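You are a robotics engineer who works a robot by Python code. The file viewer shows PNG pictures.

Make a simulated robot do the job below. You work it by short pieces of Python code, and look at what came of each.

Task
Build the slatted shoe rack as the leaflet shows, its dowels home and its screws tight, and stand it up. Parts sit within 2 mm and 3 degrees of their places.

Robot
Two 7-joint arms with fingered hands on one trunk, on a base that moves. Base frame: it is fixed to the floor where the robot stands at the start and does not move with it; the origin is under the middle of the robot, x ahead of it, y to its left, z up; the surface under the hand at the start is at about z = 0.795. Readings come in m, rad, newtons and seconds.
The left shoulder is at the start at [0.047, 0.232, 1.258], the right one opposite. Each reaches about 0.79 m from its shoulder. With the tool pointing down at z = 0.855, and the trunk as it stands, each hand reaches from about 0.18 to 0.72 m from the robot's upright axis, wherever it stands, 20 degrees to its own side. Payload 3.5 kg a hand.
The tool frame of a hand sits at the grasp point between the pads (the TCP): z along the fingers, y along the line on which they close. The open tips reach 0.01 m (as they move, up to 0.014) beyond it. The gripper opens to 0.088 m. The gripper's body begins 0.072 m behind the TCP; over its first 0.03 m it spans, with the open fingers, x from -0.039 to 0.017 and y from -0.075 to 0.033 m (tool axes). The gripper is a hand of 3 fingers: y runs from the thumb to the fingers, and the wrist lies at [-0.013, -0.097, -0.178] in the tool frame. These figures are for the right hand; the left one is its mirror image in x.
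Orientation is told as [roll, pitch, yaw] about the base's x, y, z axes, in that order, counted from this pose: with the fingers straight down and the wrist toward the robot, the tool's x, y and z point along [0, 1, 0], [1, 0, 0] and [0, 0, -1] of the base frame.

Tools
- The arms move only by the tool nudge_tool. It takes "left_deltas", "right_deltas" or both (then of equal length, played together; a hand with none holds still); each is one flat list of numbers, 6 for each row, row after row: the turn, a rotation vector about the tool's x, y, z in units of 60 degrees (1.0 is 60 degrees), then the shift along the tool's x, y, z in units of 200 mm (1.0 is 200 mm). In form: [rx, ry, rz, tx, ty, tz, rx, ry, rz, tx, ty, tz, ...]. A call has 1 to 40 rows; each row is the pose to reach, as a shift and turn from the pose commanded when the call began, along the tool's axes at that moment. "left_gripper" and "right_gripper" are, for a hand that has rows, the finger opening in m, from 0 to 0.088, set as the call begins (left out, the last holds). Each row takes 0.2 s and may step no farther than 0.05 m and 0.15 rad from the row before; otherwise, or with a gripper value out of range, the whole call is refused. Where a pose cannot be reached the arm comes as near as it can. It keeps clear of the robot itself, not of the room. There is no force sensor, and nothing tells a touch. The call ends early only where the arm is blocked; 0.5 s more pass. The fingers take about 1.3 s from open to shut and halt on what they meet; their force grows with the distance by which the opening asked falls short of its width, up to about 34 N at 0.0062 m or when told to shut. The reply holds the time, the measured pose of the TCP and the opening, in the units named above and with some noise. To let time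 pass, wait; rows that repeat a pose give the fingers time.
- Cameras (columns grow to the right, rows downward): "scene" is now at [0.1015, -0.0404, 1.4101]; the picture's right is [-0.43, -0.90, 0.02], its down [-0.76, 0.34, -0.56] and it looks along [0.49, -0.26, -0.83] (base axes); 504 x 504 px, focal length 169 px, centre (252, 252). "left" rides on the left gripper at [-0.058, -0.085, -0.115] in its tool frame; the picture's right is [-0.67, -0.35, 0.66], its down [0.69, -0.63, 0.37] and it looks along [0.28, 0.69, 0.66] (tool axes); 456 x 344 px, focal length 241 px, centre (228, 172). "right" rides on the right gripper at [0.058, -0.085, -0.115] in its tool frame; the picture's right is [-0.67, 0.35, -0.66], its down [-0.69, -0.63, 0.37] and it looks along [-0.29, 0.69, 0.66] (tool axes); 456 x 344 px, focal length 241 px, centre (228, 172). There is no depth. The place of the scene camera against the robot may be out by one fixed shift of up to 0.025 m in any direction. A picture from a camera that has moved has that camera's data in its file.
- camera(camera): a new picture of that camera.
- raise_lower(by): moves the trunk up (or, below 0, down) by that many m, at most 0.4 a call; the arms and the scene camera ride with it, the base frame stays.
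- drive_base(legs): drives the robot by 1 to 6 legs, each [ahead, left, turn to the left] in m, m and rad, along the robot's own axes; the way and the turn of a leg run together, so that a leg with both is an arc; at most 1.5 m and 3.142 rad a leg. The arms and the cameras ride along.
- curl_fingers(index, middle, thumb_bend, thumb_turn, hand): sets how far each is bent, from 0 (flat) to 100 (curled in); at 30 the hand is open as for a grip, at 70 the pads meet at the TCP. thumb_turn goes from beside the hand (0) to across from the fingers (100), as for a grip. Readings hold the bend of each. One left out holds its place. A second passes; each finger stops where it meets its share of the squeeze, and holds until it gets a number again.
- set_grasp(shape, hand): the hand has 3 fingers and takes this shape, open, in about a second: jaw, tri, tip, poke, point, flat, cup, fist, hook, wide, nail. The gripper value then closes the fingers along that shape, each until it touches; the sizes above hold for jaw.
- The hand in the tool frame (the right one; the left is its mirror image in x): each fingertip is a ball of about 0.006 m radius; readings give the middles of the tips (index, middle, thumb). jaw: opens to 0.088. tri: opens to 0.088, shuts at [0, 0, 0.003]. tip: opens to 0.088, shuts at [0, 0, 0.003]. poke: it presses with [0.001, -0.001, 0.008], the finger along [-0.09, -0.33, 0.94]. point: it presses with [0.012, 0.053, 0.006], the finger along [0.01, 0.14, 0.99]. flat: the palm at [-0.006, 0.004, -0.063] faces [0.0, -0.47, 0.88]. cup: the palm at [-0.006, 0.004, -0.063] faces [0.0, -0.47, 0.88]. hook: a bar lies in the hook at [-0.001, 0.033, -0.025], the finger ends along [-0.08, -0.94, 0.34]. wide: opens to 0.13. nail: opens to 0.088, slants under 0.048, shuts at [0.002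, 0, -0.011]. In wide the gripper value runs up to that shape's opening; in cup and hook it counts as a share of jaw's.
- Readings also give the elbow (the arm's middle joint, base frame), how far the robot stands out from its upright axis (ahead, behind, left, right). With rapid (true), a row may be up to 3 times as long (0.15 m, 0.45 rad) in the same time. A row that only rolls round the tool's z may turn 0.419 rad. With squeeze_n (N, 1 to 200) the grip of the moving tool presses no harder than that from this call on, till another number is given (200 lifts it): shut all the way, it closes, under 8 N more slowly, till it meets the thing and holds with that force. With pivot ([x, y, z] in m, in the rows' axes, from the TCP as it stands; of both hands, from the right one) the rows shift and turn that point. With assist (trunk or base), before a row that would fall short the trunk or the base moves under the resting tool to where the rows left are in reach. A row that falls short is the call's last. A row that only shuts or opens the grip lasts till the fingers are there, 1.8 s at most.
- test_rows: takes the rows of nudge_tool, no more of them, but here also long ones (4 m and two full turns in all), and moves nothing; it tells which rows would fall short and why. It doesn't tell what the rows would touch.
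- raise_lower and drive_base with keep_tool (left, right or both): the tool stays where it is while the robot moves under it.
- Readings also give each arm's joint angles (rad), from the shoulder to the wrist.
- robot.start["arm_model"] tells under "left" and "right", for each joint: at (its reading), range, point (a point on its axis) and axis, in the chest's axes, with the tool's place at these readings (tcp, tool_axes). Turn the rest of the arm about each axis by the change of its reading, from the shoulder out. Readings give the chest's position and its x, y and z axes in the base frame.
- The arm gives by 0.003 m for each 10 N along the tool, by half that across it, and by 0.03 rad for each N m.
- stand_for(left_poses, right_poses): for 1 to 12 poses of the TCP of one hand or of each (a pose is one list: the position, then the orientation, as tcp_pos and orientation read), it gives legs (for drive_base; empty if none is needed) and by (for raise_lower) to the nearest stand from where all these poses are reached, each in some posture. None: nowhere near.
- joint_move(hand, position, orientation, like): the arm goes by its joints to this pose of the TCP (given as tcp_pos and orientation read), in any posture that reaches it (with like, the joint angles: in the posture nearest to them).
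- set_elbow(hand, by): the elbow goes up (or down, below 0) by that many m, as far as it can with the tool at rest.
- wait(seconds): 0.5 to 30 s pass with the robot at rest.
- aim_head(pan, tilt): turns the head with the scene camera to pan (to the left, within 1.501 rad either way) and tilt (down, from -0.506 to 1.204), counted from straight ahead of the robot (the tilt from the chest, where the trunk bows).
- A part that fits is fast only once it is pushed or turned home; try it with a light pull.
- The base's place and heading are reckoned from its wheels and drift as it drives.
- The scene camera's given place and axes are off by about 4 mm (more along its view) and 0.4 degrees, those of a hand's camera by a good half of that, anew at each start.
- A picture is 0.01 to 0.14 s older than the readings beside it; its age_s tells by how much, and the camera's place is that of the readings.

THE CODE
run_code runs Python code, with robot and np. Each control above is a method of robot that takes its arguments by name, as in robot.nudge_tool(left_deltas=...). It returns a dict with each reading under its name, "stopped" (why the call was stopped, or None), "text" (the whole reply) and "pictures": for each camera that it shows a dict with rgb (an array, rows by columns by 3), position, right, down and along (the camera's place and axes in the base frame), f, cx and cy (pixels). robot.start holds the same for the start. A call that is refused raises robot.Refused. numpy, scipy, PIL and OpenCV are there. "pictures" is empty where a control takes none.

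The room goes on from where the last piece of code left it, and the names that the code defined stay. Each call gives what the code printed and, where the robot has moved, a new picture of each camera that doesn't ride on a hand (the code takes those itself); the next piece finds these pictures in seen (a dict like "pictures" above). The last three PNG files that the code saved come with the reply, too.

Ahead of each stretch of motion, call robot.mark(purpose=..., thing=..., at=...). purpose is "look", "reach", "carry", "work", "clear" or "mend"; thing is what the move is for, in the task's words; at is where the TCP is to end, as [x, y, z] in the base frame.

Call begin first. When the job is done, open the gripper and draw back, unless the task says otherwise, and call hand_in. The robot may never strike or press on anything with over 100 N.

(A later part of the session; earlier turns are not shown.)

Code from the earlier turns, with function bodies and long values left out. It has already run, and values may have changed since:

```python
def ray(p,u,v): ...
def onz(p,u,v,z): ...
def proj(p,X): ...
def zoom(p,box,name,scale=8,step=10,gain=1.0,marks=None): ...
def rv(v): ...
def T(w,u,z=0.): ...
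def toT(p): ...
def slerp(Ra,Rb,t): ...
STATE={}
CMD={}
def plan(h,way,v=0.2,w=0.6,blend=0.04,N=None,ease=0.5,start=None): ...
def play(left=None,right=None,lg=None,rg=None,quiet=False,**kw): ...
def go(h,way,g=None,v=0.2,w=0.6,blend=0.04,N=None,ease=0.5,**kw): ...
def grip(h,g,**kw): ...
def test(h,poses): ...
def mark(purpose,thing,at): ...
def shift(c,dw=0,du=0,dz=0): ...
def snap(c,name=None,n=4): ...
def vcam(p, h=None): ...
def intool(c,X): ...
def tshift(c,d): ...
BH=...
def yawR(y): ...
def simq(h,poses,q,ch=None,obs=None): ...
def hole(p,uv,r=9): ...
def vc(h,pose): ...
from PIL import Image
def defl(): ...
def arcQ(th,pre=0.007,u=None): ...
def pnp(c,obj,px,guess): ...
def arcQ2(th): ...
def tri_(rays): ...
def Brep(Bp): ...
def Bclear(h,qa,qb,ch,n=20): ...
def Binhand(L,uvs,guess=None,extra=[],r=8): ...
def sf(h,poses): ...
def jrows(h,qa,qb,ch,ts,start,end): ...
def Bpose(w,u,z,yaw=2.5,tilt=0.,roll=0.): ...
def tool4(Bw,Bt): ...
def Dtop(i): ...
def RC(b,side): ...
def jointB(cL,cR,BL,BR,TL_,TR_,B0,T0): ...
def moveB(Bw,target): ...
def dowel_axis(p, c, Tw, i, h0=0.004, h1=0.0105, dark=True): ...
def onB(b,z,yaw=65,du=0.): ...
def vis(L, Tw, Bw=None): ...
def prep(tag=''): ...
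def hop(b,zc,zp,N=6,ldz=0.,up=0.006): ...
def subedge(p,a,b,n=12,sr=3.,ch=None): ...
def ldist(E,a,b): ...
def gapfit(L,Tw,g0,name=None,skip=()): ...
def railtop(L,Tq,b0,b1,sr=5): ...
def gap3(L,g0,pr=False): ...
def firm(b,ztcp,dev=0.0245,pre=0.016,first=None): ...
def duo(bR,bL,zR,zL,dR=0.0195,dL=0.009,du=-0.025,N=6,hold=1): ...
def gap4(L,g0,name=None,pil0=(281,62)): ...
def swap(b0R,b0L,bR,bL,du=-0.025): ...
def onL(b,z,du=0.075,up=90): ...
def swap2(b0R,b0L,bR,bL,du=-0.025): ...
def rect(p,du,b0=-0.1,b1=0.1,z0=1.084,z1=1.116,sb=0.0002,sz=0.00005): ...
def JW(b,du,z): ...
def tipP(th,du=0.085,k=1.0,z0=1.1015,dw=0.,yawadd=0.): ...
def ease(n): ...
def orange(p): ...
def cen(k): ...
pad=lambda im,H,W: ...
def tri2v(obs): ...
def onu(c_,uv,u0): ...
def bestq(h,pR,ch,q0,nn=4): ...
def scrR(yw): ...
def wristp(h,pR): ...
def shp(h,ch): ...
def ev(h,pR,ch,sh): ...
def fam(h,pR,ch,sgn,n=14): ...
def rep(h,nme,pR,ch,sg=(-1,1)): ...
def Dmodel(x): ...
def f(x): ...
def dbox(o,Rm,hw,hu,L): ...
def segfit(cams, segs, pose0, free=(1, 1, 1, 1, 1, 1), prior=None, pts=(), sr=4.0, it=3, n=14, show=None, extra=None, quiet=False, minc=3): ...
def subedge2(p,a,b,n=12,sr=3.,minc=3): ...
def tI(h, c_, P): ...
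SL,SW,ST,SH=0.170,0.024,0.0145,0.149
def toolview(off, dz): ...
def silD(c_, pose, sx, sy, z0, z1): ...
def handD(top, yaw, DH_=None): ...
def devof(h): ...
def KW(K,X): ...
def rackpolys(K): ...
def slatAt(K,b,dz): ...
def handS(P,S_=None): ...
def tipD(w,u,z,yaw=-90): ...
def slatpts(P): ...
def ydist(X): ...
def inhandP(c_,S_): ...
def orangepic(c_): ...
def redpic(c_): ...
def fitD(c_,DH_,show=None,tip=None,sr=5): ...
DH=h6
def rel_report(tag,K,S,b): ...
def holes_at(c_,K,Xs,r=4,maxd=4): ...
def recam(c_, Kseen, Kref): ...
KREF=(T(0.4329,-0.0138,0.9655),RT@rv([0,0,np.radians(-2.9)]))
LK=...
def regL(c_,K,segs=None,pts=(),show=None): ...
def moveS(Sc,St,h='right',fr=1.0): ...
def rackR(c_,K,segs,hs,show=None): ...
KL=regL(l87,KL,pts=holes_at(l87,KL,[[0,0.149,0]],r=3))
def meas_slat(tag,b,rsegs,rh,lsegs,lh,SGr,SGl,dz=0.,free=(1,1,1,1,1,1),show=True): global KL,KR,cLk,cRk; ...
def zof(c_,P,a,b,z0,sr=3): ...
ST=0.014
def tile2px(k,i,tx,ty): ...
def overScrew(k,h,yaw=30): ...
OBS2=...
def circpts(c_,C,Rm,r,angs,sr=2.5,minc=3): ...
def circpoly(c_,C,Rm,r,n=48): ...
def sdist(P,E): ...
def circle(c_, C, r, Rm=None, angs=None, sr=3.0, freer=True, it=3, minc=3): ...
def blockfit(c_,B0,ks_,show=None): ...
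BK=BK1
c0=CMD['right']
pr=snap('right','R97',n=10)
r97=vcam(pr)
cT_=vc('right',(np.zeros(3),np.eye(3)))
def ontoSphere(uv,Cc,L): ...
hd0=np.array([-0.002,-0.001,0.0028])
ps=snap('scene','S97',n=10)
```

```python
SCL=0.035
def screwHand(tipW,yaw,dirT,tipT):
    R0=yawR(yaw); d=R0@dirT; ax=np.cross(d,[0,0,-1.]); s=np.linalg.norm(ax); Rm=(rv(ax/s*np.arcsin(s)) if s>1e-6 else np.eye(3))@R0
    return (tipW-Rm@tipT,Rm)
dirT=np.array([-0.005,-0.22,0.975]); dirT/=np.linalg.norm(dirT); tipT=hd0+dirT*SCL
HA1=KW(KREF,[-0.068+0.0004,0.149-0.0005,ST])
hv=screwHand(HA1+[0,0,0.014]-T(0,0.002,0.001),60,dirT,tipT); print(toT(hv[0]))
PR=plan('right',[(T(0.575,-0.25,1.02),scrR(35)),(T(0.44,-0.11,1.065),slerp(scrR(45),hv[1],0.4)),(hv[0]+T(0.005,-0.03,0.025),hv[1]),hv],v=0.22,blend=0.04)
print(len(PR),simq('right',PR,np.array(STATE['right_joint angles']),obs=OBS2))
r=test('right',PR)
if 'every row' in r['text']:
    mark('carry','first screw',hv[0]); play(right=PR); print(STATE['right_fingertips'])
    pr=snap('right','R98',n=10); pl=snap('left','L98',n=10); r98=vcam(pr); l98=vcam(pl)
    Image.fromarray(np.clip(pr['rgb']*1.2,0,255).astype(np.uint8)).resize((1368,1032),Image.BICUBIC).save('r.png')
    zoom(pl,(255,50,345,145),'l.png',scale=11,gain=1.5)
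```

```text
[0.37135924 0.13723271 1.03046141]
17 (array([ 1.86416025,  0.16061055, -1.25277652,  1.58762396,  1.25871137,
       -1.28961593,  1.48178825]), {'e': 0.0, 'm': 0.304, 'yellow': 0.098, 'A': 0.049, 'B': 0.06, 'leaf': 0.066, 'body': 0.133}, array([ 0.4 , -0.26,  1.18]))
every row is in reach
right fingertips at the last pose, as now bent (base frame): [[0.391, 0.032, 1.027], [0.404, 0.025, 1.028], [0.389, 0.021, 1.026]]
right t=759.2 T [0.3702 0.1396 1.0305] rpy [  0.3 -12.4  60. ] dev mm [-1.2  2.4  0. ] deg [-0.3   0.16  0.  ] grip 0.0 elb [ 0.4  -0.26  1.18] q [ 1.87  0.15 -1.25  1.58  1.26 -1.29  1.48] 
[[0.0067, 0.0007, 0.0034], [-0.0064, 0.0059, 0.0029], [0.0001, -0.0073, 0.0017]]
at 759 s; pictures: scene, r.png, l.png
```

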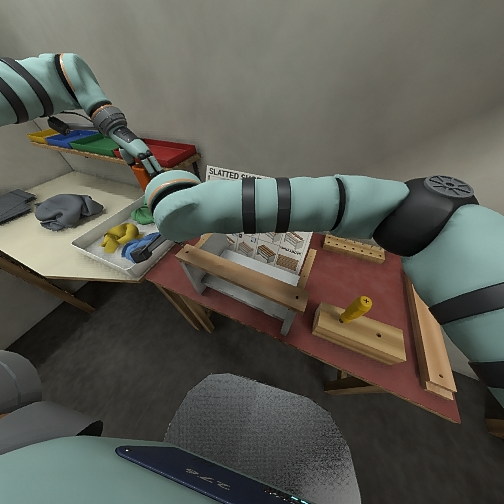

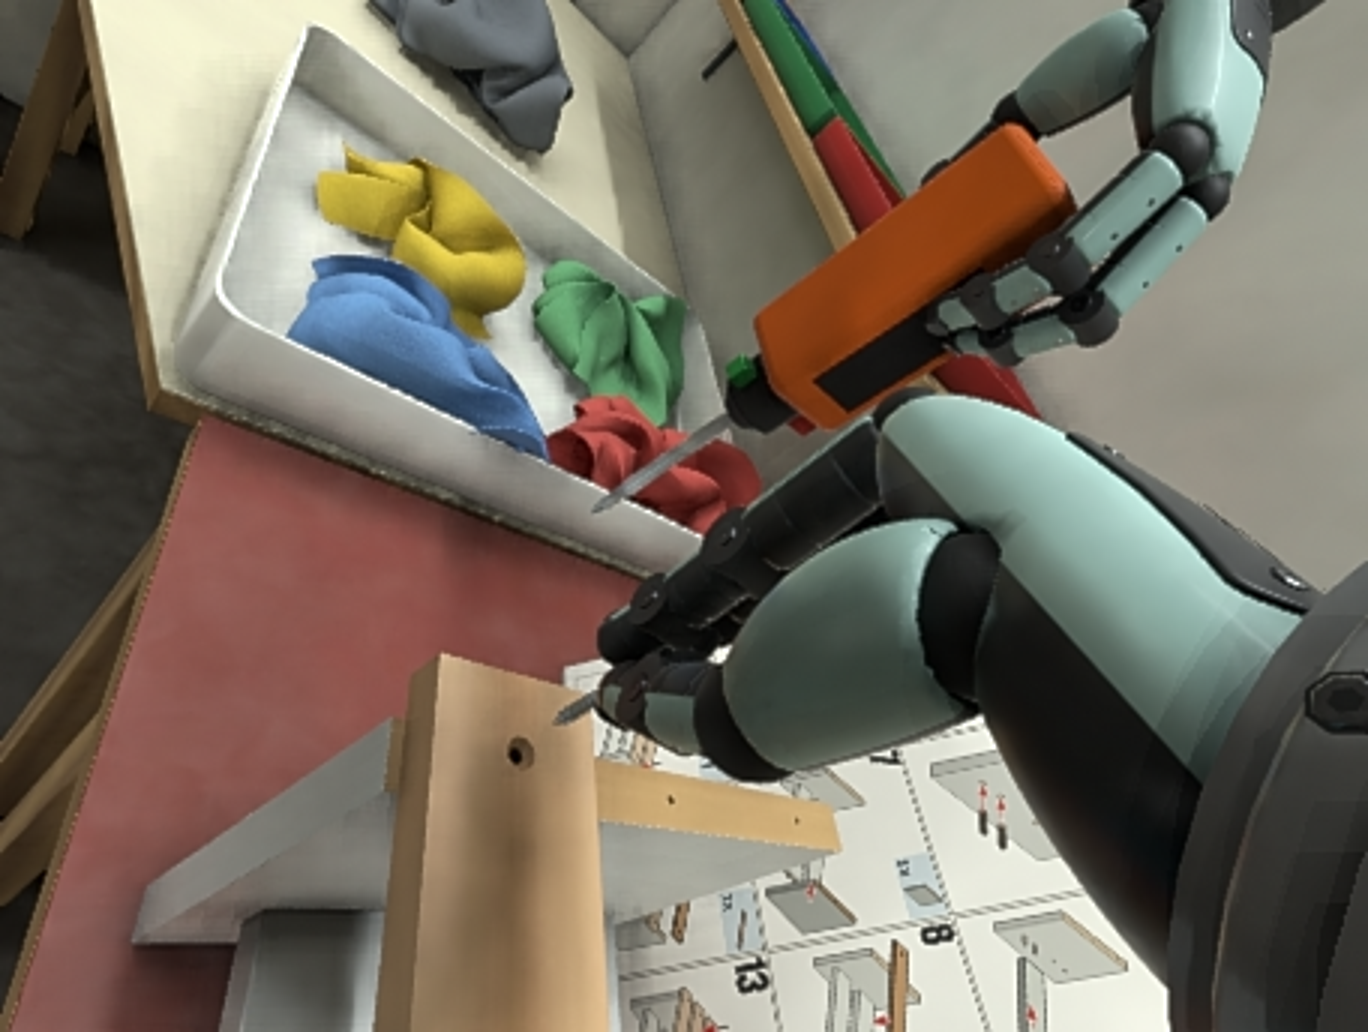

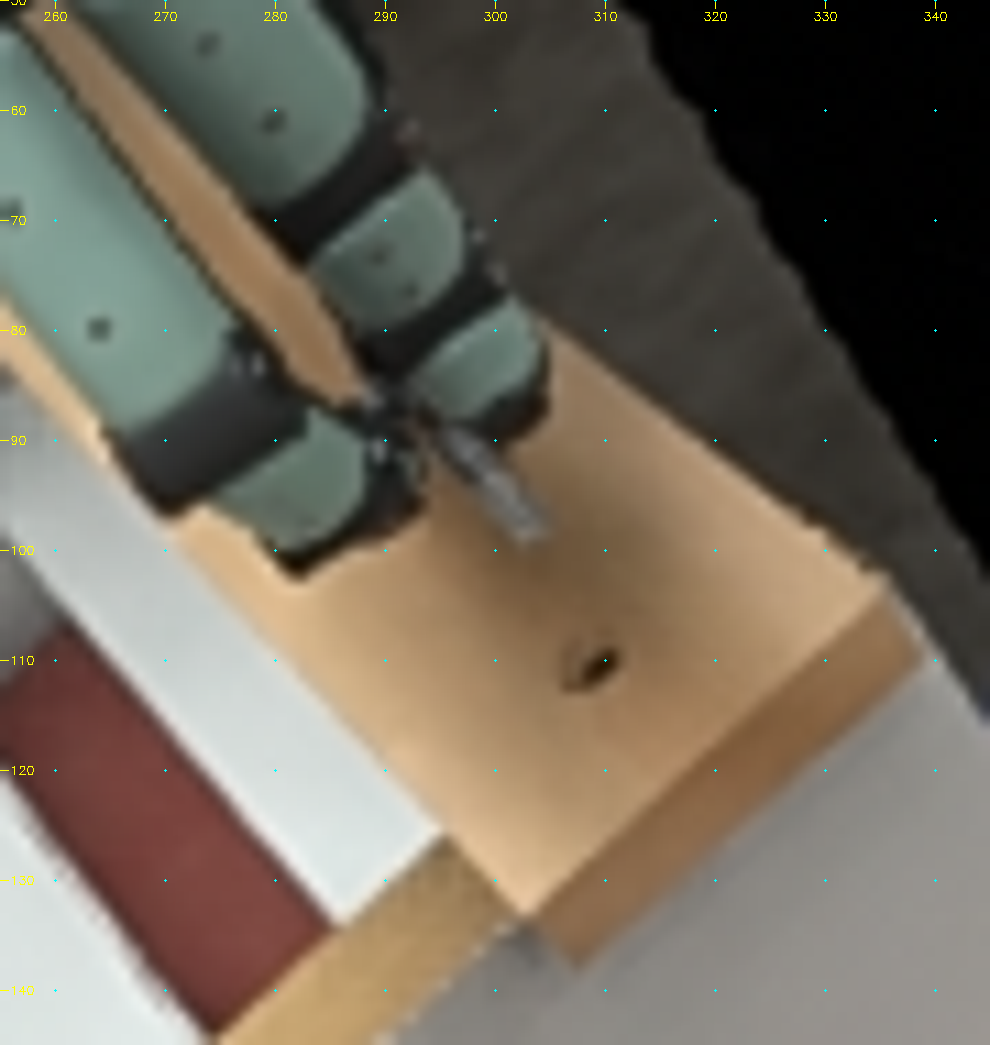

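```python
RA=[([-0.035,0.158,0],[0.09,0.158,0],3),([0.03,0.158,0],[0.09,0.158,0],8),([-0.03,0.14,0],[0.09,0.14,0],12),([0.095,0.142,0],[0.095,0.156,0],4),([-0.095,0.142,0],[-0.095,0.156,0],4),([-0.095,0.158,-0.01],[-0.095,0.158,-0.16],10),([-0.095,0.14,-0.17],[-0.06,0.14,-0.17],5),([0.095,0.14,-0.01],[0.095,0.14,-0.16],10),([-0.075,0.135,-0.1123],[-0.075,0.09,-0.1123],6)][1:]
ptsA=[(0,[0,0.149,0],hole(r98,(223.8,266.7),3),0.15),(0,[0.068,0.149,0],hole(r98,(265.6,273.6),2.5),0.2)]
KRa=segfit([r98],[[]],KREF,pts=ptsA+[(0,[-0.095,0.158,0],(130.3,239.5),0.5),(0,[-0.095,0.14,-0.17],(44.5,314.5),0.7),(0,[0.095,0.14,0],(280,283.5),0.5)],prior=[.005]*3+[.005,.005,.02],it=1,quiet=True)
KRa=segfit([r98],[RA],KRa,pts=ptsA,prior=[.005]*3+[.005,.005,.02],sr=2.5,show={0:((30,200,300,344),'a.png',5)})
cRk=recam(r98,KRa,KREF); KL=regL(l98,KL,segs=[LK[i] for i in(0,1,2,3,6)],pts=holes_at(l98,KL,[[0,0.149,0]],r=3)); cLk=recam(l98,KL,KREF)
SA=[([-0.165,-SW,0],[-0.06,-SW,0]),([-0.165,-SW,-ST],[-0.06,-SW,-ST]),([-0.135,SW,0],[-0.06,SW,0]),([-SL,-0.021,0],[-SL,0.018,0],8)]
S_=segfit([cRk],[SA],slatAt(KREF,-0.068,0),free=(1,1,0,0,0,1),sr=3); rel_report('right A',KREF,S_,-0.068)
S_=segfit([cRk,cLk],[SA,[([-SL,-0.021,0],[-SL,0.021,0],8),([-0.165,-SW,0],[-0.12,-SW,0],6),([-0.165,SW,0],[-0.10,SW,0],6)]],slatAt(KREF,-0.068,0),free=(1,1,0,0,0,1),sr=3); rel_report('both',KREF,S_,-0.068)
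C,r,E=circle(cRk,KW(S_,[-SH,0,0]),0.0042,sr=2); print('hole in rack',((KREF[1].T@(C-KREF[0]))*1e3).round(2),round(r*1e3,2),len(E))
zoom(r98,(160,215,215,265),'b.png',scale=18,gain=1.5,marks=np.vstack([E,proj(cRk,[C])]))
zoom(r98,(185,110,285,185),'c.png',scale=11,gain=1.4)
```

```text
fit T [ 0.4338 -0.0153  0.9657] d mm [-0.6 -0.2  0.4] deg [ 0.    0.27 -0.12] sd [0.16 0.11 0.22 0.06 0.07 0.06] | 0:8 -0.04/0.64 0:12 0.16/0.36 0:4 -0.05/0.05 0:4 0.04/0.12 0:10 0.00/0.15 0:5 -0.00/0.07 0:9 0.08/0.37 0:3 0.10/0.21 | pts [[-0.0, 0.1], [-0.1, 0.2]]
fit T [ 0.4346 -0.0135  0.966 ] d mm [-0.  -0.3  0.1] deg [-0.06 -0.   -0.06] sd [0.23 0.27 0.4  0.07 0.09 0.08] | 0:8 -0.10/0.11 0:8 0.10/0.14 0:10 0.07/0.41 0:8 -0.00/0.05 0:8 -0.01/0.10 | pts []
fit T [ 0.3651 -0.0107  0.9795] d mm [ 0.1 -0.3  0. ] deg [ 0.    0.   -0.06] sd [0.32 0.1  0.14] | 0:8 0.10/0.16 0:8 -0.14/0.11 0:7 0.10/0.18 0:8 -0.01/0.08 | pts []
right A A hole off (w,u,z) mm [ 0.3 -0.3  0. ] B [-0.02 -0.3   0.  ] roll deg 0.00
fit T [ 0.3651 -0.0107  0.9795] d mm [ 0.1 -0.4  0. ] deg [ 0.   0.  -0.1] sd [0.29 0.09 0.13] | 0:8 0.15/0.14 0:8 -0.09/0.11 0:7 0.10/0.19 0:8 -0.10/0.08 1:8 0.20/0.05 1:6 0.00/0.11 1:6 -0.25/0.07 | pts []
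both A hole off (w,u,z) mm [ 0.34 -0.37  0.  ] B [-0.17 -0.37  0.  ] roll deg 0.00
hole in rack [-67.48 148.76  14.  ] 3.97 24
at 759 s; pictures: a.png, b.png, c.png
```

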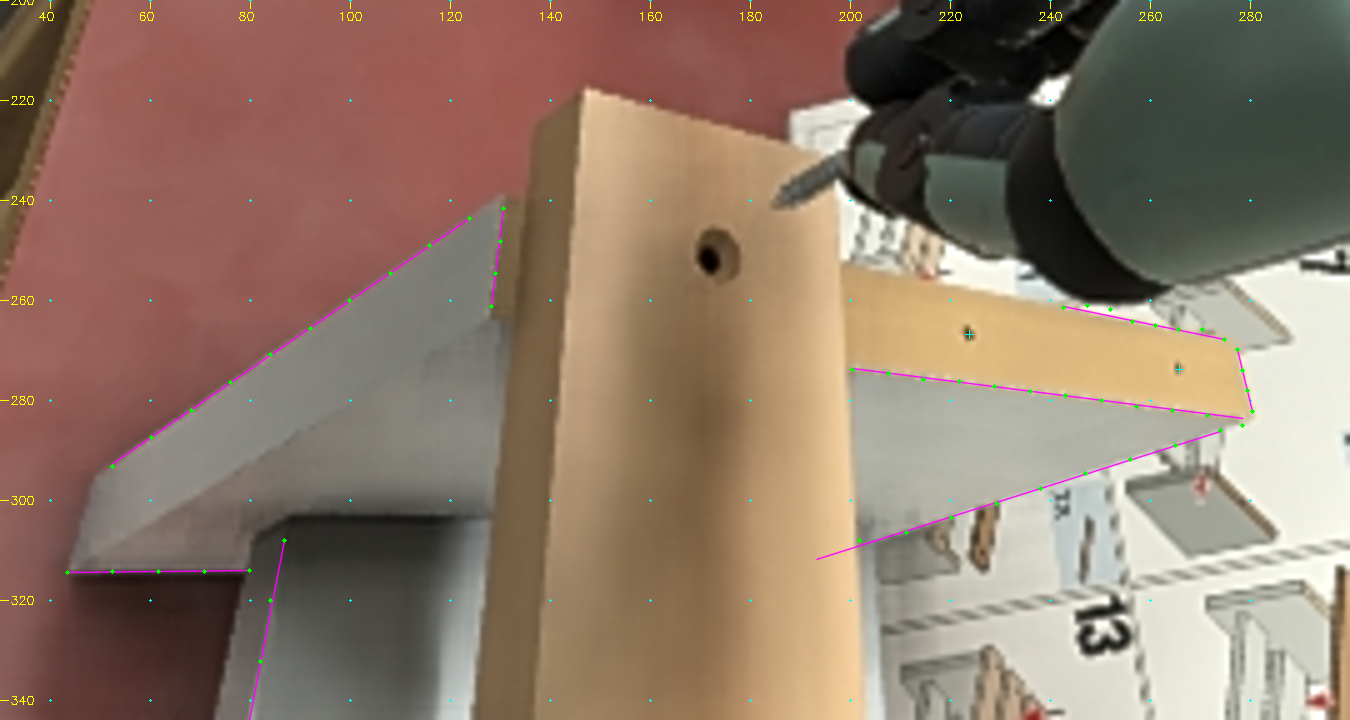

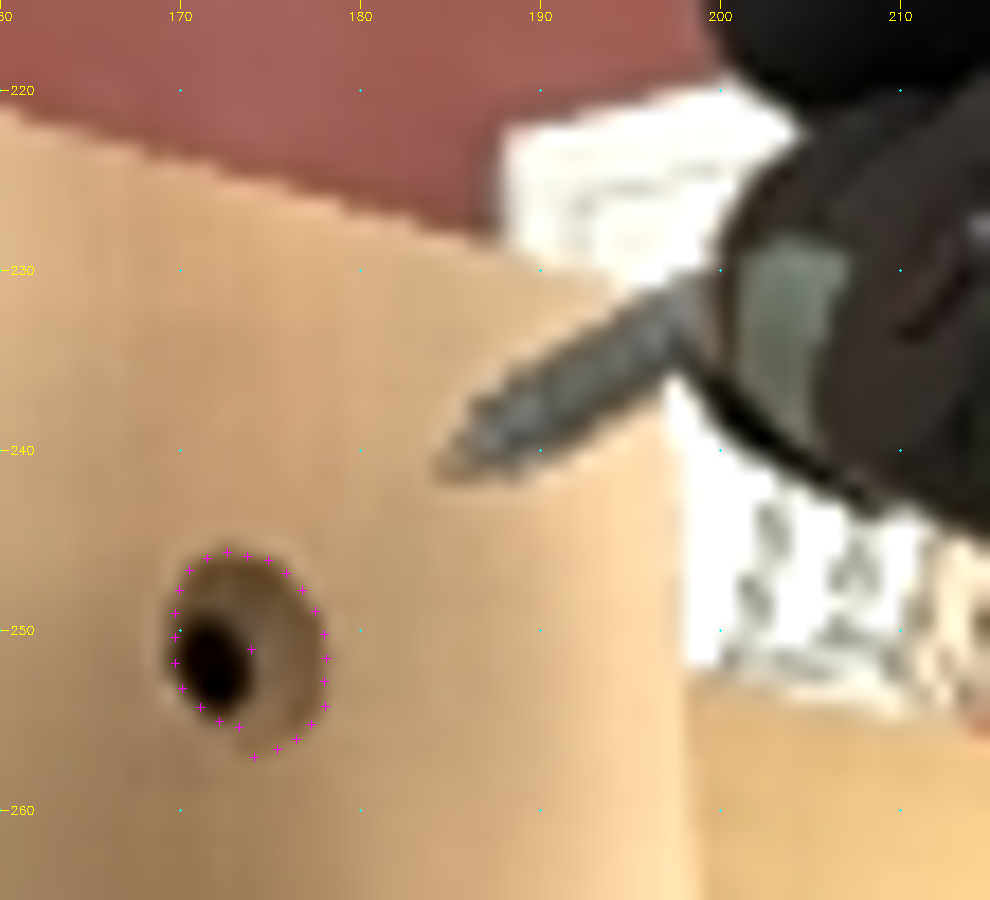

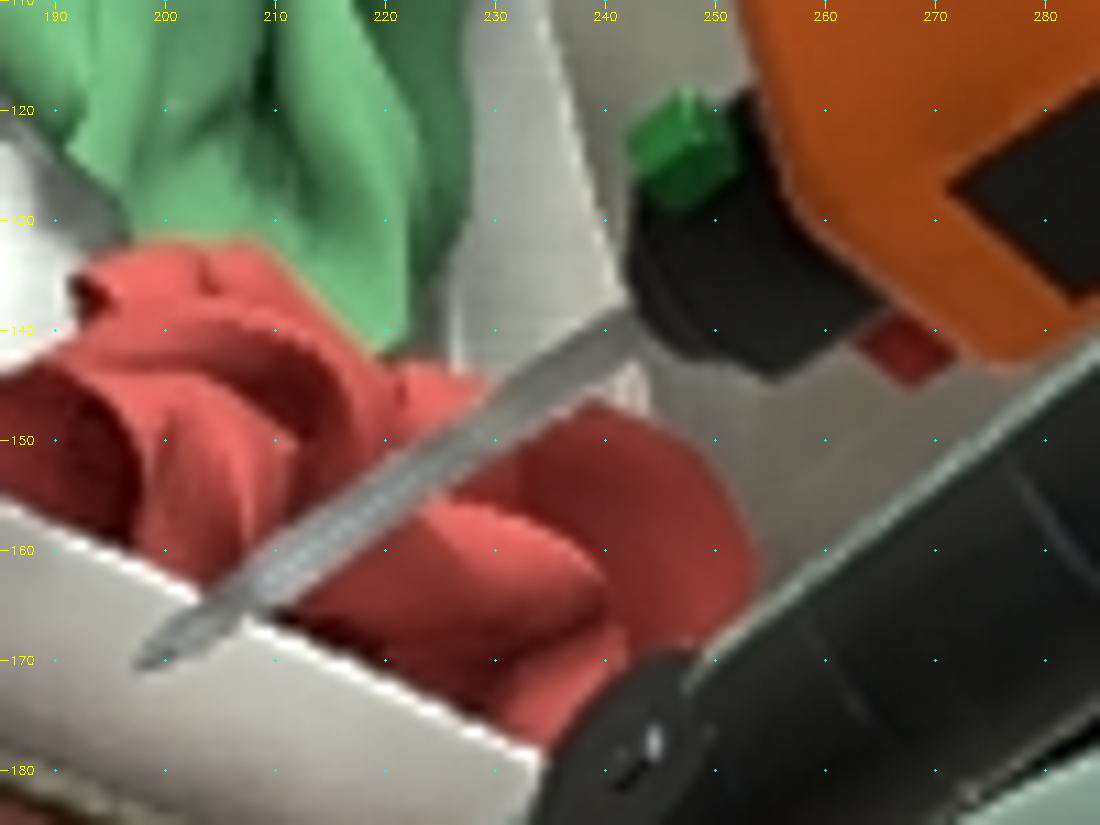

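```python
def inK(X): return KREF[1].T@(X-KREF[0])
def axis2(obs):
    ns=[np.cross(ray(c_,*a)[1],ray(c_,*b)[1]) for c_,a,b in obs]; d=np.cross(ns[0],ns[1]); d/=np.linalg.norm(d); ang=np.degrees(np.arccos(abs(ns[0]@ns[1])/np.linalg.norm(ns[0])/np.linalg.norm(ns[1])))
    return d*-np.sign(d[2]),ang
tipW,r_=tri2v([(cRk,(184.0,241.6)),(cLk,(304.3,99.7))]); HA1=C.copy(); print('tip-hole',((KREF[1].T@(tipW-HA1))*1e3).round(1),r_)
dW,ang=axis2([(cRk,(184.5,241.3),(197.5,233)),(cLk,(304,99.3),(296.5,89.8))]); print('axis',(KREF[1].T@dW).round(3),ang)
def toolK(c_,Kseen): M=KREF[1]@Kseen[1].T; return (KREF[0]+M@(c_['tool'][0]-Kseen[0]),M@c_['tool'][1])
tK=toolK(r98,KRa); tipT=tK[1].T@(tipW-tK[0]); print('tip in tool',tipT.round(4),'len from head',np.linalg.norm(tipT-hd0).round(4),'dir from head',(KREF[1].T@tK[1]@(tipT-hd0)/np.linalg.norm(tipT-hd0)).round(3))
zoom(l98,(315,230,355,265),'a.png',scale=20,gain=1.8)
dT,r_=tri2v([(cRk,(197.3,170.7)),(cLk,(343.8,251.5))]); print('driver tip',toT(dT).round(4),r_)
DH,Dw=fitD(l98,DH); M=KREF[1]@KL[1].T; topK=KREF[0]+M@(Dw[0]-KL[0]); print('len',np.linalg.norm(dT-topK).round(4),toT(dT-topK).round(4))
```

```text
tip-hole [-3.9 -0.3 17.9] [[0.9, 0.5], [0.7, -0.1]]
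axis [ 0.006 -0.048 -0.999] 48.002846836146716
tip in tool [-0.0012 -0.0102  0.0311] len from head 0.0297 dir from head [-0.069 -0.074 -0.995]
driver tip [0.4569 0.2762 0.9297] [[0.8, 0.5], [1.2, -0.0]]
fit T [0.4614 0.2734 1.1515] d mm [-0.2 -0.1 -0.1] deg [ 0.03 -0.21 -0.18] sd [0.34 0.52 0.77 0.18 0.21 0.26] | 0:3 -0.08/0.14 0:6 0.01/0.14 0:10 -0.02/0.08 1:10 -0.02/0.67 | pts []
top in tool [ 0.0021 -0.0046 -0.0453] axis in tool [-0.033  0.021  0.999] twist -0.2 axis T [ 0.019 -0.005  1.   ] tip T [0.4572 0.2746 0.9275] px [343.9 250.5]
len 0.2225 [-0.0047  0.0039 -0.2224]
at 759 s; pictures: a.png
```

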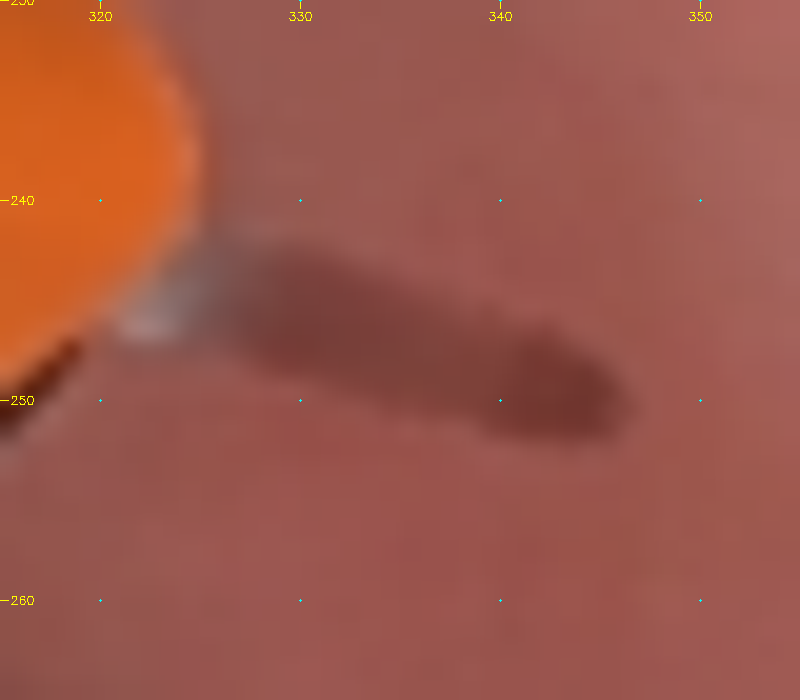

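```python
def moveBy(h,dK): p_,R_=CMD[h]; return (p_+KREF[1]@np.asarray(dK,float),R_)
go('right',[moveBy('right',[0.0039,0.0003,-0.0155])],N=4)
def regA(r_):
    global KRa
    pts=holes_at(r_,KRa,[[0,0.149,0],[0.068,0.149,0]],r=3,maxd=5)
    K=segfit([r_],[[]],KRa,free=(1,1,1,0,0,0),pts=pts,it=1,quiet=True,prior=[.0015]*3+[.01]*3)
    KRa=segfit([r_],[RA],K,pts=pts,prior=[.003]*3+[.004]*3,sr=3); return recam(r_,KRa,KREF)
pr=snap('right','R99',n=10); pl=snap('left','L99',n=10); r99=vcam(pr); l99=vcam(pl)
cRk=regA(r99); KL=regL(l99,KL,segs=[LK[i] for i in(0,1,2,3,6)]); cLk=recam(l99,KL,KREF)
a=zoom(pr,(165,220,215,265),None,scale=14,gain=1.5,marks=[proj(cRk,HA1+[0,0,0.0024]),proj(cRk,HA1)]); b=zoom(pl,(285,82,330,127),None,scale=14,gain=1.7,marks=[proj(cLk,HA1+[0,0,0.0024]),proj(cLk,HA1)])
Image.fromarray(np.hstack([a,b])).save('a.png'); print(STATE['right_fingertips'])
```

```text
right t=760.5 T [0.3735 0.1403 1.0151] rpy [  0.3 -12.4  60. ] dev mm [-1.8  3.   0.1] deg [-0.3   0.16  0.  ] grip 0.0 elb [ 0.4  -0.26  1.17] q [ 1.84  0.14 -1.27  1.57  1.22 -1.27  1.48] 
fit T [ 0.4328 -0.0144  0.9655] d mm [ 0.3  0.1 -0.1] deg [-0.06  0.06 -0.06] sd [0.16 0.12 0.22 0.06 0.07 0.06] | 0:7 -0.10/0.71 0:12 0.10/0.31 0:4 0.10/0.09 0:4 0.11/0.22 0:10 -0.00/0.08 0:5 0.01/0.21 0:8 0.10/0.66 0:3 0.10/0.29 | pts [[0.2, 0.0], [-0.0, 0.1]]
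fit T [ 0.4345 -0.0136  0.966 ] d mm [-0.1 -0.   0.1] deg [-0.01  0.   -0.01] sd [0.22 0.25 0.38 0.07 0.09 0.07] | 0:8 -0.10/0.06 0:8 0.10/0.13 0:10 -0.01/0.41 0:8 0.01/0.00 0:8 -0.01/0.13 | pts []
[[0.0067, 0.0007, 0.0034], [-0.0064, 0.0059, 0.0029], [0.0001, -0.0073, 0.0017]]
at 760 s; pictures: scene, a.png
```

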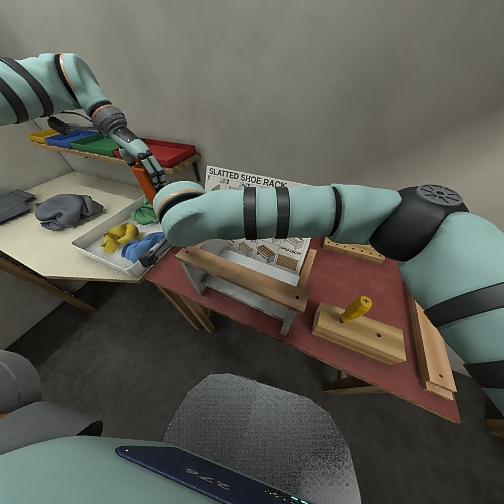

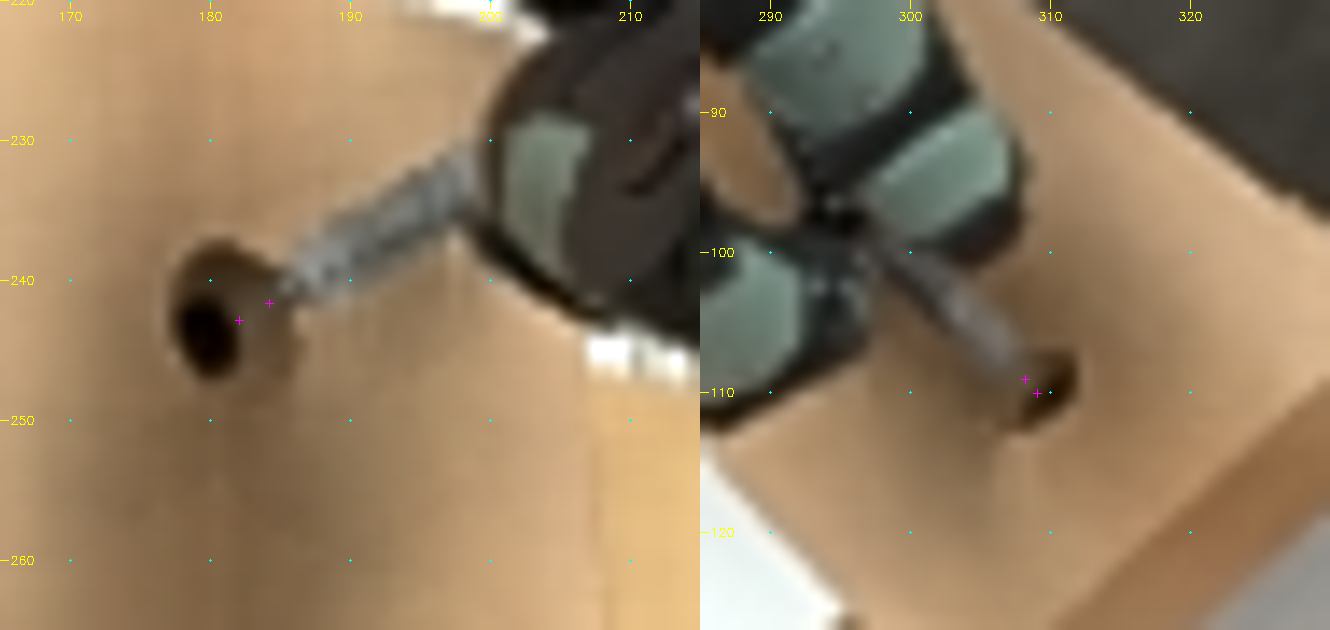

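```python
a_=moveBy('right',[0,0,-0.006]); b_=moveBy('right',[-0.0008,-0.0016,-0.0135])
mark('work','first screw, set in the slat',b_[0])
play(right=plan('right',[a_,b_],v=0.014,ease=0.2,blend=0.001)); print(STATE['right_fingertips'])
pr=snap('right','R100',n=10); pl=snap('left','L100',n=10); r_=vcam(pr); l_=vcam(pl)
cRk=regA(r_); KL=regL(l_,KL,segs=[LK[i] for i in(0,1,2,3,6)]); cLk=recam(l_,KL,KREF)
mk_=[HA1+[0,0,z] for z in(0,0.005,0.01,0.019)]
a=zoom(pr,(170,215,220,260),None,scale=14,gain=1.5,marks=proj(cRk,mk_)); b=zoom(pl,(285,82,330,127),None,scale=14,gain=1.7,marks=proj(cLk,mk_))
Image.fromarray(np.hstack([a,b])).save('a.png')
S_=segfit([cRk],[SA],slatAt(KREF,-0.068,0),free=(1,1,0,0,0,1),sr=3); rel_report('right A',KREF,S_,-0.068)
```

```text
right t=762.0 T [0.3729 0.1385 1.0004] rpy [  0.3 -12.4  60. ] dev mm [-1.5  2.7 -1.1] deg [-0.3   0.16  0.  ] grip 0.0 elb [ 0.4  -0.26  1.16] q [ 1.81  0.14 -1.29  1.58  1.19 -1.26  1.49] 
[[0.0067, 0.0007, 0.0034], [-0.0064, 0.0059, 0.0029], [0.0001, -0.0073, 0.0017]]
fit T [ 0.4331 -0.0148  0.9641] d mm [ 0.2 -0.4 -1.4] deg [-0.01  0.01 -0.  ] sd [0.2  0.14 0.24 0.07 0.06 0.08] | 0:8 -0.26/0.67 0:12 0.01/0.35 0:4 0.01/0.04 0:4 0.06/0.17 0:10 -0.01/0.12 0:5 -0.09/0.20 0:7 0.11/0.72 0:4 0.21/0.20 | pts []
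fit T [ 0.4346 -0.0136  0.966 ] d mm [ 0. -0.  0.] deg [-0.02  0.   -0.01] sd [0.22 0.25 0.38 0.07 0.09 0.07] | 0:8 -0.05/0.07 0:8 0.10/0.15 0:10 0.00/0.43 0:8 -0.02/0.05 0:8 -0.00/0.10 | pts []
fit T [ 0.3654 -0.0108  0.9795] d mm [ 0.4 -0.4  0. ] deg [0.   0.   0.08] sd [0.31 0.12 0.14] | 0:8 0.22/0.17 0:8 -0.03/0.07 0:8 -0.18/0.42 0:6 0.02/0.11 | pts []
right A A hole off (w,u,z) mm [ 0.23 -0.39  0.  ] B [ 0.66 -0.39  0.  ] roll deg 0.00
at 762 s; pictures: scene, a.png
```

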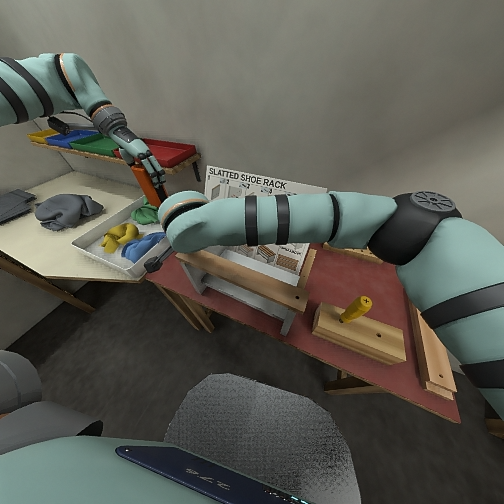

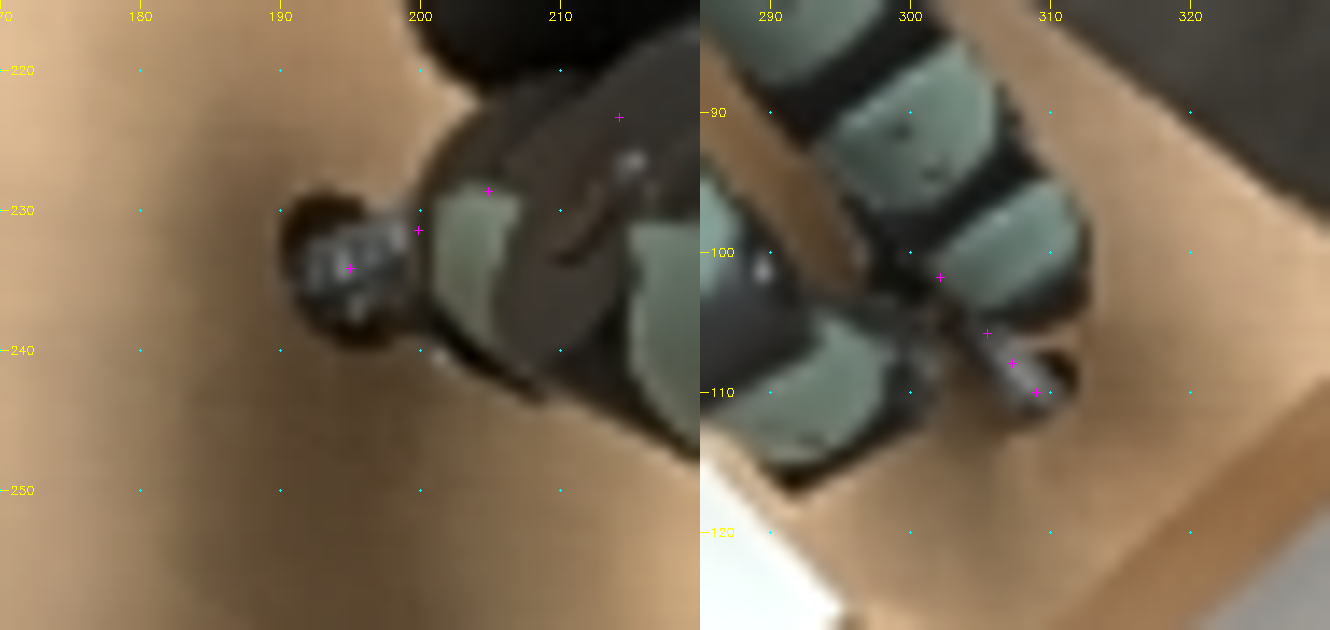

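```python
c0=CMD['right']; mark('clear','first screw',c0[0]+[0,0,0.03])
play(right=[c0]*3+plan('right',[shift(c0,dz=0.03)],v=0.08),rg=0.016)
pr=snap('right','R101',n=10); pl=snap('left','L101',n=10); r_=vcam(pr); l_=vcam(pl)
cRk=regA(r_); KL=regL(l_,KL,segs=[LK[i] for i in(0,1,2,3,6)]); cLk=recam(l_,KL,KREF)
mk_=[HA1+[0,0,z] for z in(0,0.005,0.01,0.016)]
a=zoom(pr,(160,220,210,265),None,scale=14,gain=1.5,marks=proj(cRk,mk_)); b=zoom(pl,(285,82,330,127),None,scale=14,gain=1.7,marks=proj(cLk,mk_))
Image.fromarray(np.hstack([a,b])).save('a.png')
```

```text
right t=764.8 T [0.3719 0.1384 1.0307] rpy [  0.3 -12.4  60. ] dev mm [-2.5  2.6 -0.8] deg [-0.3   0.16  0.  ] grip 0.0153 elb [ 0.4  -0.26  1.18] q [ 1.86  0.15 -1.25  1.57  1.27 -1.29  1.47] 
fit T [ 0.434  -0.0148  0.9656] d mm [ 0.1 -3.1 -1. ] deg [-0.12  0.93 -0.07] sd [0.22 0.18 0.37 0.08 0.1  0.08] | 0:5 -1.06/0.87 0:12 0.30/0.20 0:4 -0.09/0.06 0:4 0.17/0.11 0:10 0.32/0.67 0:5 0.25/0.34 0:9 0.16/0.21 0:3 -0.32/0.63 | pts [[-0.4, 3.8]]
fit T [ 0.4344 -0.0134  0.9661] d mm [-0.1  0.1  0. ] deg [ 0.01 -0.01  0.  ] sd [0.22 0.26 0.38 0.07 0.09 0.07] | 0:8 -0.00/0.07 0:8 0.10/0.16 0:10 -0.00/0.40 0:8 0.00/0.06 0:8 -0.00/0.10 | pts []
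at 765 s; pictures: scene, a.png
```

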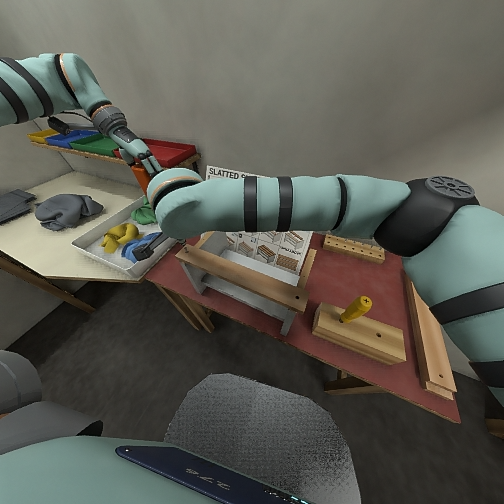

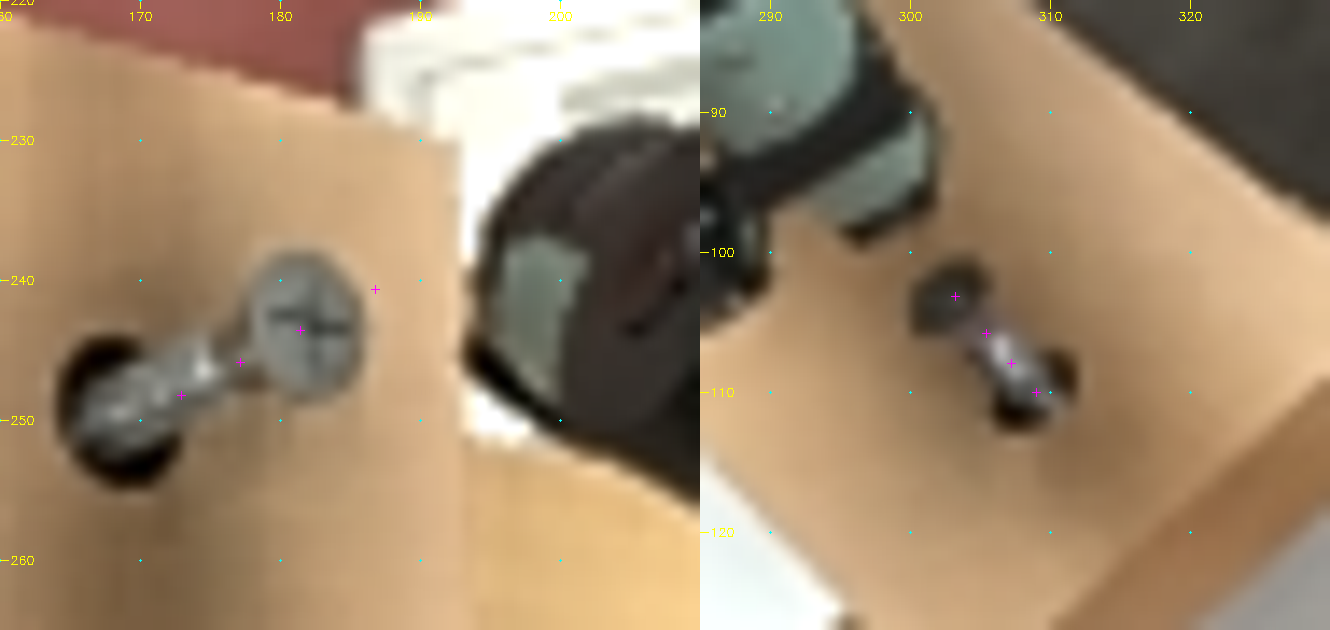

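```python
KRa=(T(0.4331,-0.0146,0.9652),KREF[1].copy())
def regseg(c_,K,segs,hs=(),srs=(5,2.5),prior=None,show=None):
    prior=prior or [.002]*3+[.004]*3
    K=segfit([c_],[segs],K,prior=prior,sr=srs[0],quiet=True,it=2)
    pts=holes_at(c_,K,hs,r=3,maxd=1.8)
    return segfit([c_],[segs],K,pts=pts,prior=prior,sr=srs[1],show=show)
def regA(r_):
    global KRa
    KRa=regseg(r_,KRa,RA,[[0,0.149,0],[0.068,0.149,0]]); return recam(r_,KRa,KREF)
cRk=regA(r_)
Ch,rh,E=circle(cRk,HA1+[0,0,0.016],0.004,angs=np.arange(-110,111,15),sr=2); print('head by right at 16 mm',(inK(Ch)*1e3).round(2),rh)
X,rr_=tri2v([(cRk,proj(cRk,Ch)),(cLk,(302.7,103.3))]); print('head',(inK(X)*1e3).round(2),rr_); HEAD_A1=X
hv=overScrew('s2',0.026); hv=(hv[0]-T(0,0.002,0.003),hv[1])
PR=plan('right',[(T(0.385,0.09,1.06),CMD['right'][1]),(T(0.45,-0.12,1.065),scrR(45)),(T(0.575,-0.265,1.02),scrR(35)),(T(0.715,-0.29,0.915),scrR(30)),hv],v=0.22,blend=0.04)
print(len(PR),simq('right',PR,np.array(STATE['right_joint angles']),obs=OBS2))
r=test('right',PR)
if 'every row' in r['text']:
    mark('reach','second screw',hv[0]); play(right=PR)
    pr=snap('right','R102',n=10); r_=vcam(pr)
    BK=blockfit(r_,BK,['d1','d2','d3','d4','d8'],show={0:((110,150,260,310),'a.png',6)})
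```

```text
fit T [ 0.4342 -0.0152  0.9652] d mm [ 0.1 -0.   0.1] deg [-0.    0.04  0.04] sd [0.24 0.2  0.34 0.09 0.09 0.09] | 0:5 -0.52/0.69 0:12 0.25/0.37 0:4 -0.01/0.00 0:4 0.20/0.07 0:10 0.49/0.64 0:5 0.09/0.37 0:9 0.12/0.26 0:3 -0.56/0.60 | pts []
head by right at 16 mm [-65.73 149.55  30.  ] 0.004706439974582522
head [-66.74 149.11  30.93] [[-0.2, -0.1], [-0.2, 0.0]]
19 (array([ 1.29514981,  0.80951951, -1.1788003 ,  1.03553225,  1.45987042,
       -0.79154492,  0.41188739]), {'e': 0.0, 'm': 0.33, 'yellow': 0.114, 'A': 0.054, 'B': 0.063, 'leaf': 0.087, 'body': 0.138}, array([ 0.41, -0.49,  1.08]))
every row is in reach
right fingertips at the last pose, as now bent (base frame): [[0.644, -0.482, 0.855], [0.647, -0.496, 0.856], [0.618, -0.495, 0.853]]
right t=769.7 T [ 0.7495 -0.2853  0.8591] rpy [-2.5 -4.1 30.5] dev mm [1.1 3.2 3.2] deg [-0.07  0.2   0.43] grip 0.0154 elb [ 0.42 -0.5   1.08] q [ 1.31  0.82 -1.19  1.06  1.45 -0.81  0.44] 
radii [np.float64(4.47), np.float64(4.49), np.float64(4.49), np.float64(4.49), np.float64(4.39)]
fit T [ 0.721  -0.2245  0.8243] d mm [ 0.2 -0.1 -0.2] deg [0.   0.   0.56] sd [0.13 0.05 0.18 0.08] |  | pts [[-0.0, 0.0], [-0.0, -0.0], [-0.0, -0.1], [0.0, 0.0], [0.1, 0.0]]
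at 770 s; pictures: scene, a.png
```

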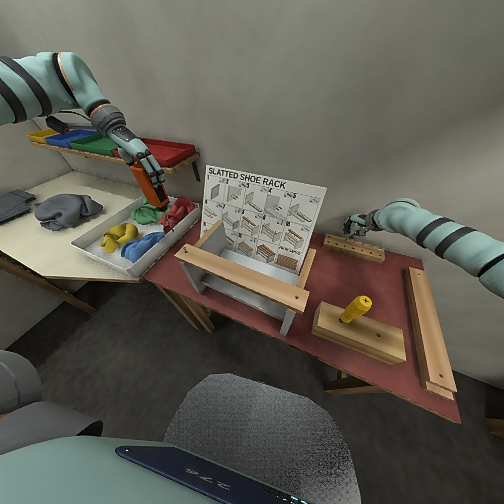

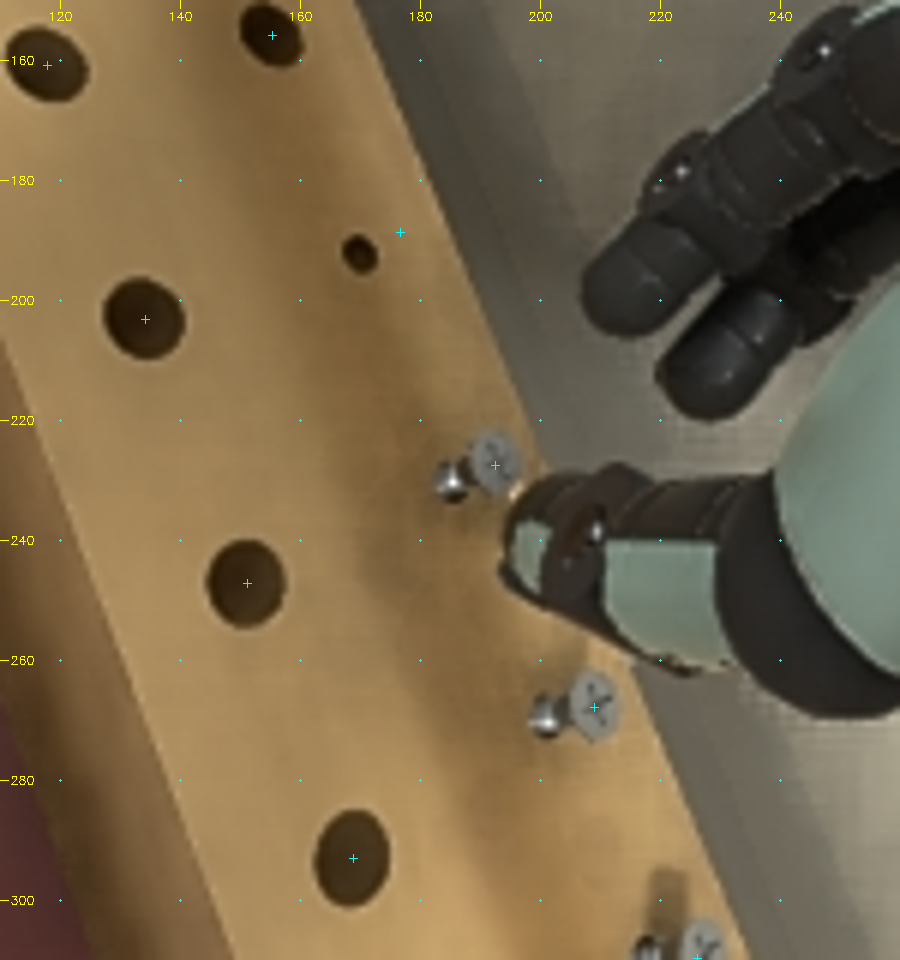

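```python
def down_screw(k,c_,px,thing,holes):
    Hd=onz(c_,*px,KW(BK,[0,0,0.0082])[2]); Hb=KW(BK,BH[k]); Gp=Hb+(Hd-Hb)*(6.0/8.2); print('lean mm',(toT(Hd-Hb)*1e3).round(1))
    d=intool(c_,Gp)-[0.0002,0,0.003]; c0=CMD['right']; mark('reach',thing,tshift(c0,d)[0])
    go('right',[tshift(c0,[d[0],d[1],d[2]-0.013]),tshift(c0,d)],v=0.04,blend=0.004)
    pr=snap('right','down_'+k,n=8); r_=vcam(pr); B=blockfit(r_,BK,holes)
    print('hole in tool',intool(r_,KW(B,BH[k])).round(4),STATE['right_fingertips'])
    zoom(pr,(185,190,255,250),'a.png',scale=12,gain=1.7,marks=[(215.8,220.8)])
down_screw('s2',r_,(192.1,227.0),'second screw',['d1','d2','d3','d4','d8'])
```

```text
lean mm [-0.2  0.5  8.2]
right t=771.2 T [ 0.7486 -0.2854  0.8347] rpy [-2.5 -4.1 30.6] dev mm [-1.   2.2  4.6] deg [-0.07  0.2   0.49] grip 0.0157 elb [ 0.42 -0.49  1.07] q [ 1.28  0.78 -1.18  1.    1.44 -0.76  0.4 ] 
radii [np.float64(4.45), np.float64(4.45), np.float64(4.45), np.float64(4.48), np.float64(4.38)]
fit T [ 0.7205 -0.2253  0.8235] d mm [ 1.  -0.  -0.8] deg [0.  0.  0.6] sd [0.12 0.04 0.14 0.08] |  | pts [[-0.0, 0.1], [0.0, -0.0], [-0.0, -0.0], [-0.0, 0.0], [0.1, -0.0]]
hole in tool [-0.0004  0.0009  0.0114] [[0.0069, 0.0145, 0.003], [-0.0077, 0.0145, 0.0028], [0.0002, -0.0139, 0.0021]]
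at 771 s; pictures: scene, a.png
```

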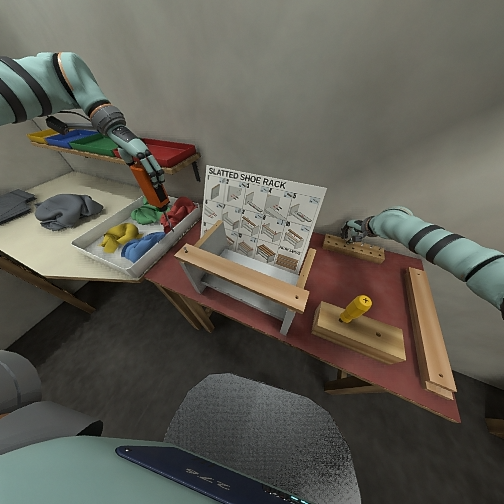

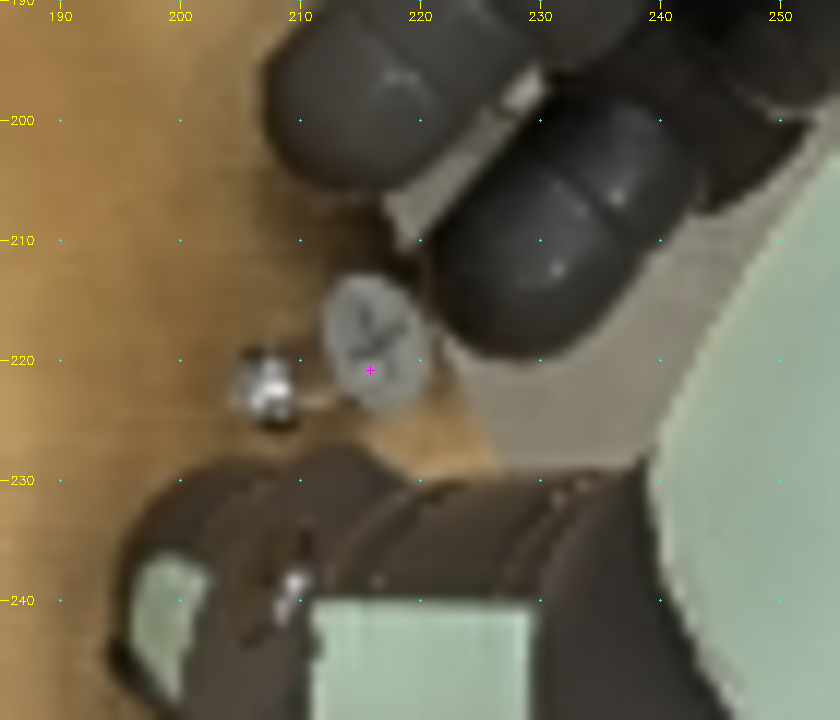

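```python
def lift_screw(k,thing,dest):
    grip('right',0.001,squeeze_n=2); print(STATE['right_fingertips'])
    mark('carry',thing,dest)
    go('right',[shift(CMD['right'],dz=0.035)],v=0.04); print(STATE['right_fingertips'])
    pr=snap('right','up_'+k,n=8); zoom(pr,(160,195,240,265),'a.png',scale=12,gain=1.8)
lift_screw('s2','second screw',KW(KREF,[-0.068,-0.149,0.06]))
```

```text
right t=772.5 T [ 0.7488 -0.2855  0.8346] rpy [-2.5 -4.1 30.6] dev mm [-0.7  2.1  4.5] deg [-0.12  0.17  0.48] grip 0.0001 elb [ 0.41 -0.49  1.07] q [ 1.28  0.78 -1.18  1.    1.44 -0.76  0.4 ] 
[[0.0072, 0.0059, 0.0036], [-0.0084, 0.0042, 0.004], [0.0, -0.0076, 0.0034]]
right t=774.9 T [ 0.7508 -0.2861  0.8664] rpy [-2.5 -4.2 30.5] dev mm [1.3 1.6 1.3] deg [-0.06  0.07  0.43] grip 0.0001 elb [ 0.42 -0.5   1.09] q [ 1.34  0.84 -1.21  1.08  1.48 -0.82  0.46] 
[[0.0072, 0.0065, 0.0025], [-0.0067, 0.0039, 0.0031], [0.0, -0.0058, 0.0019]]
at 775 s; pictures: scene, a.png
```

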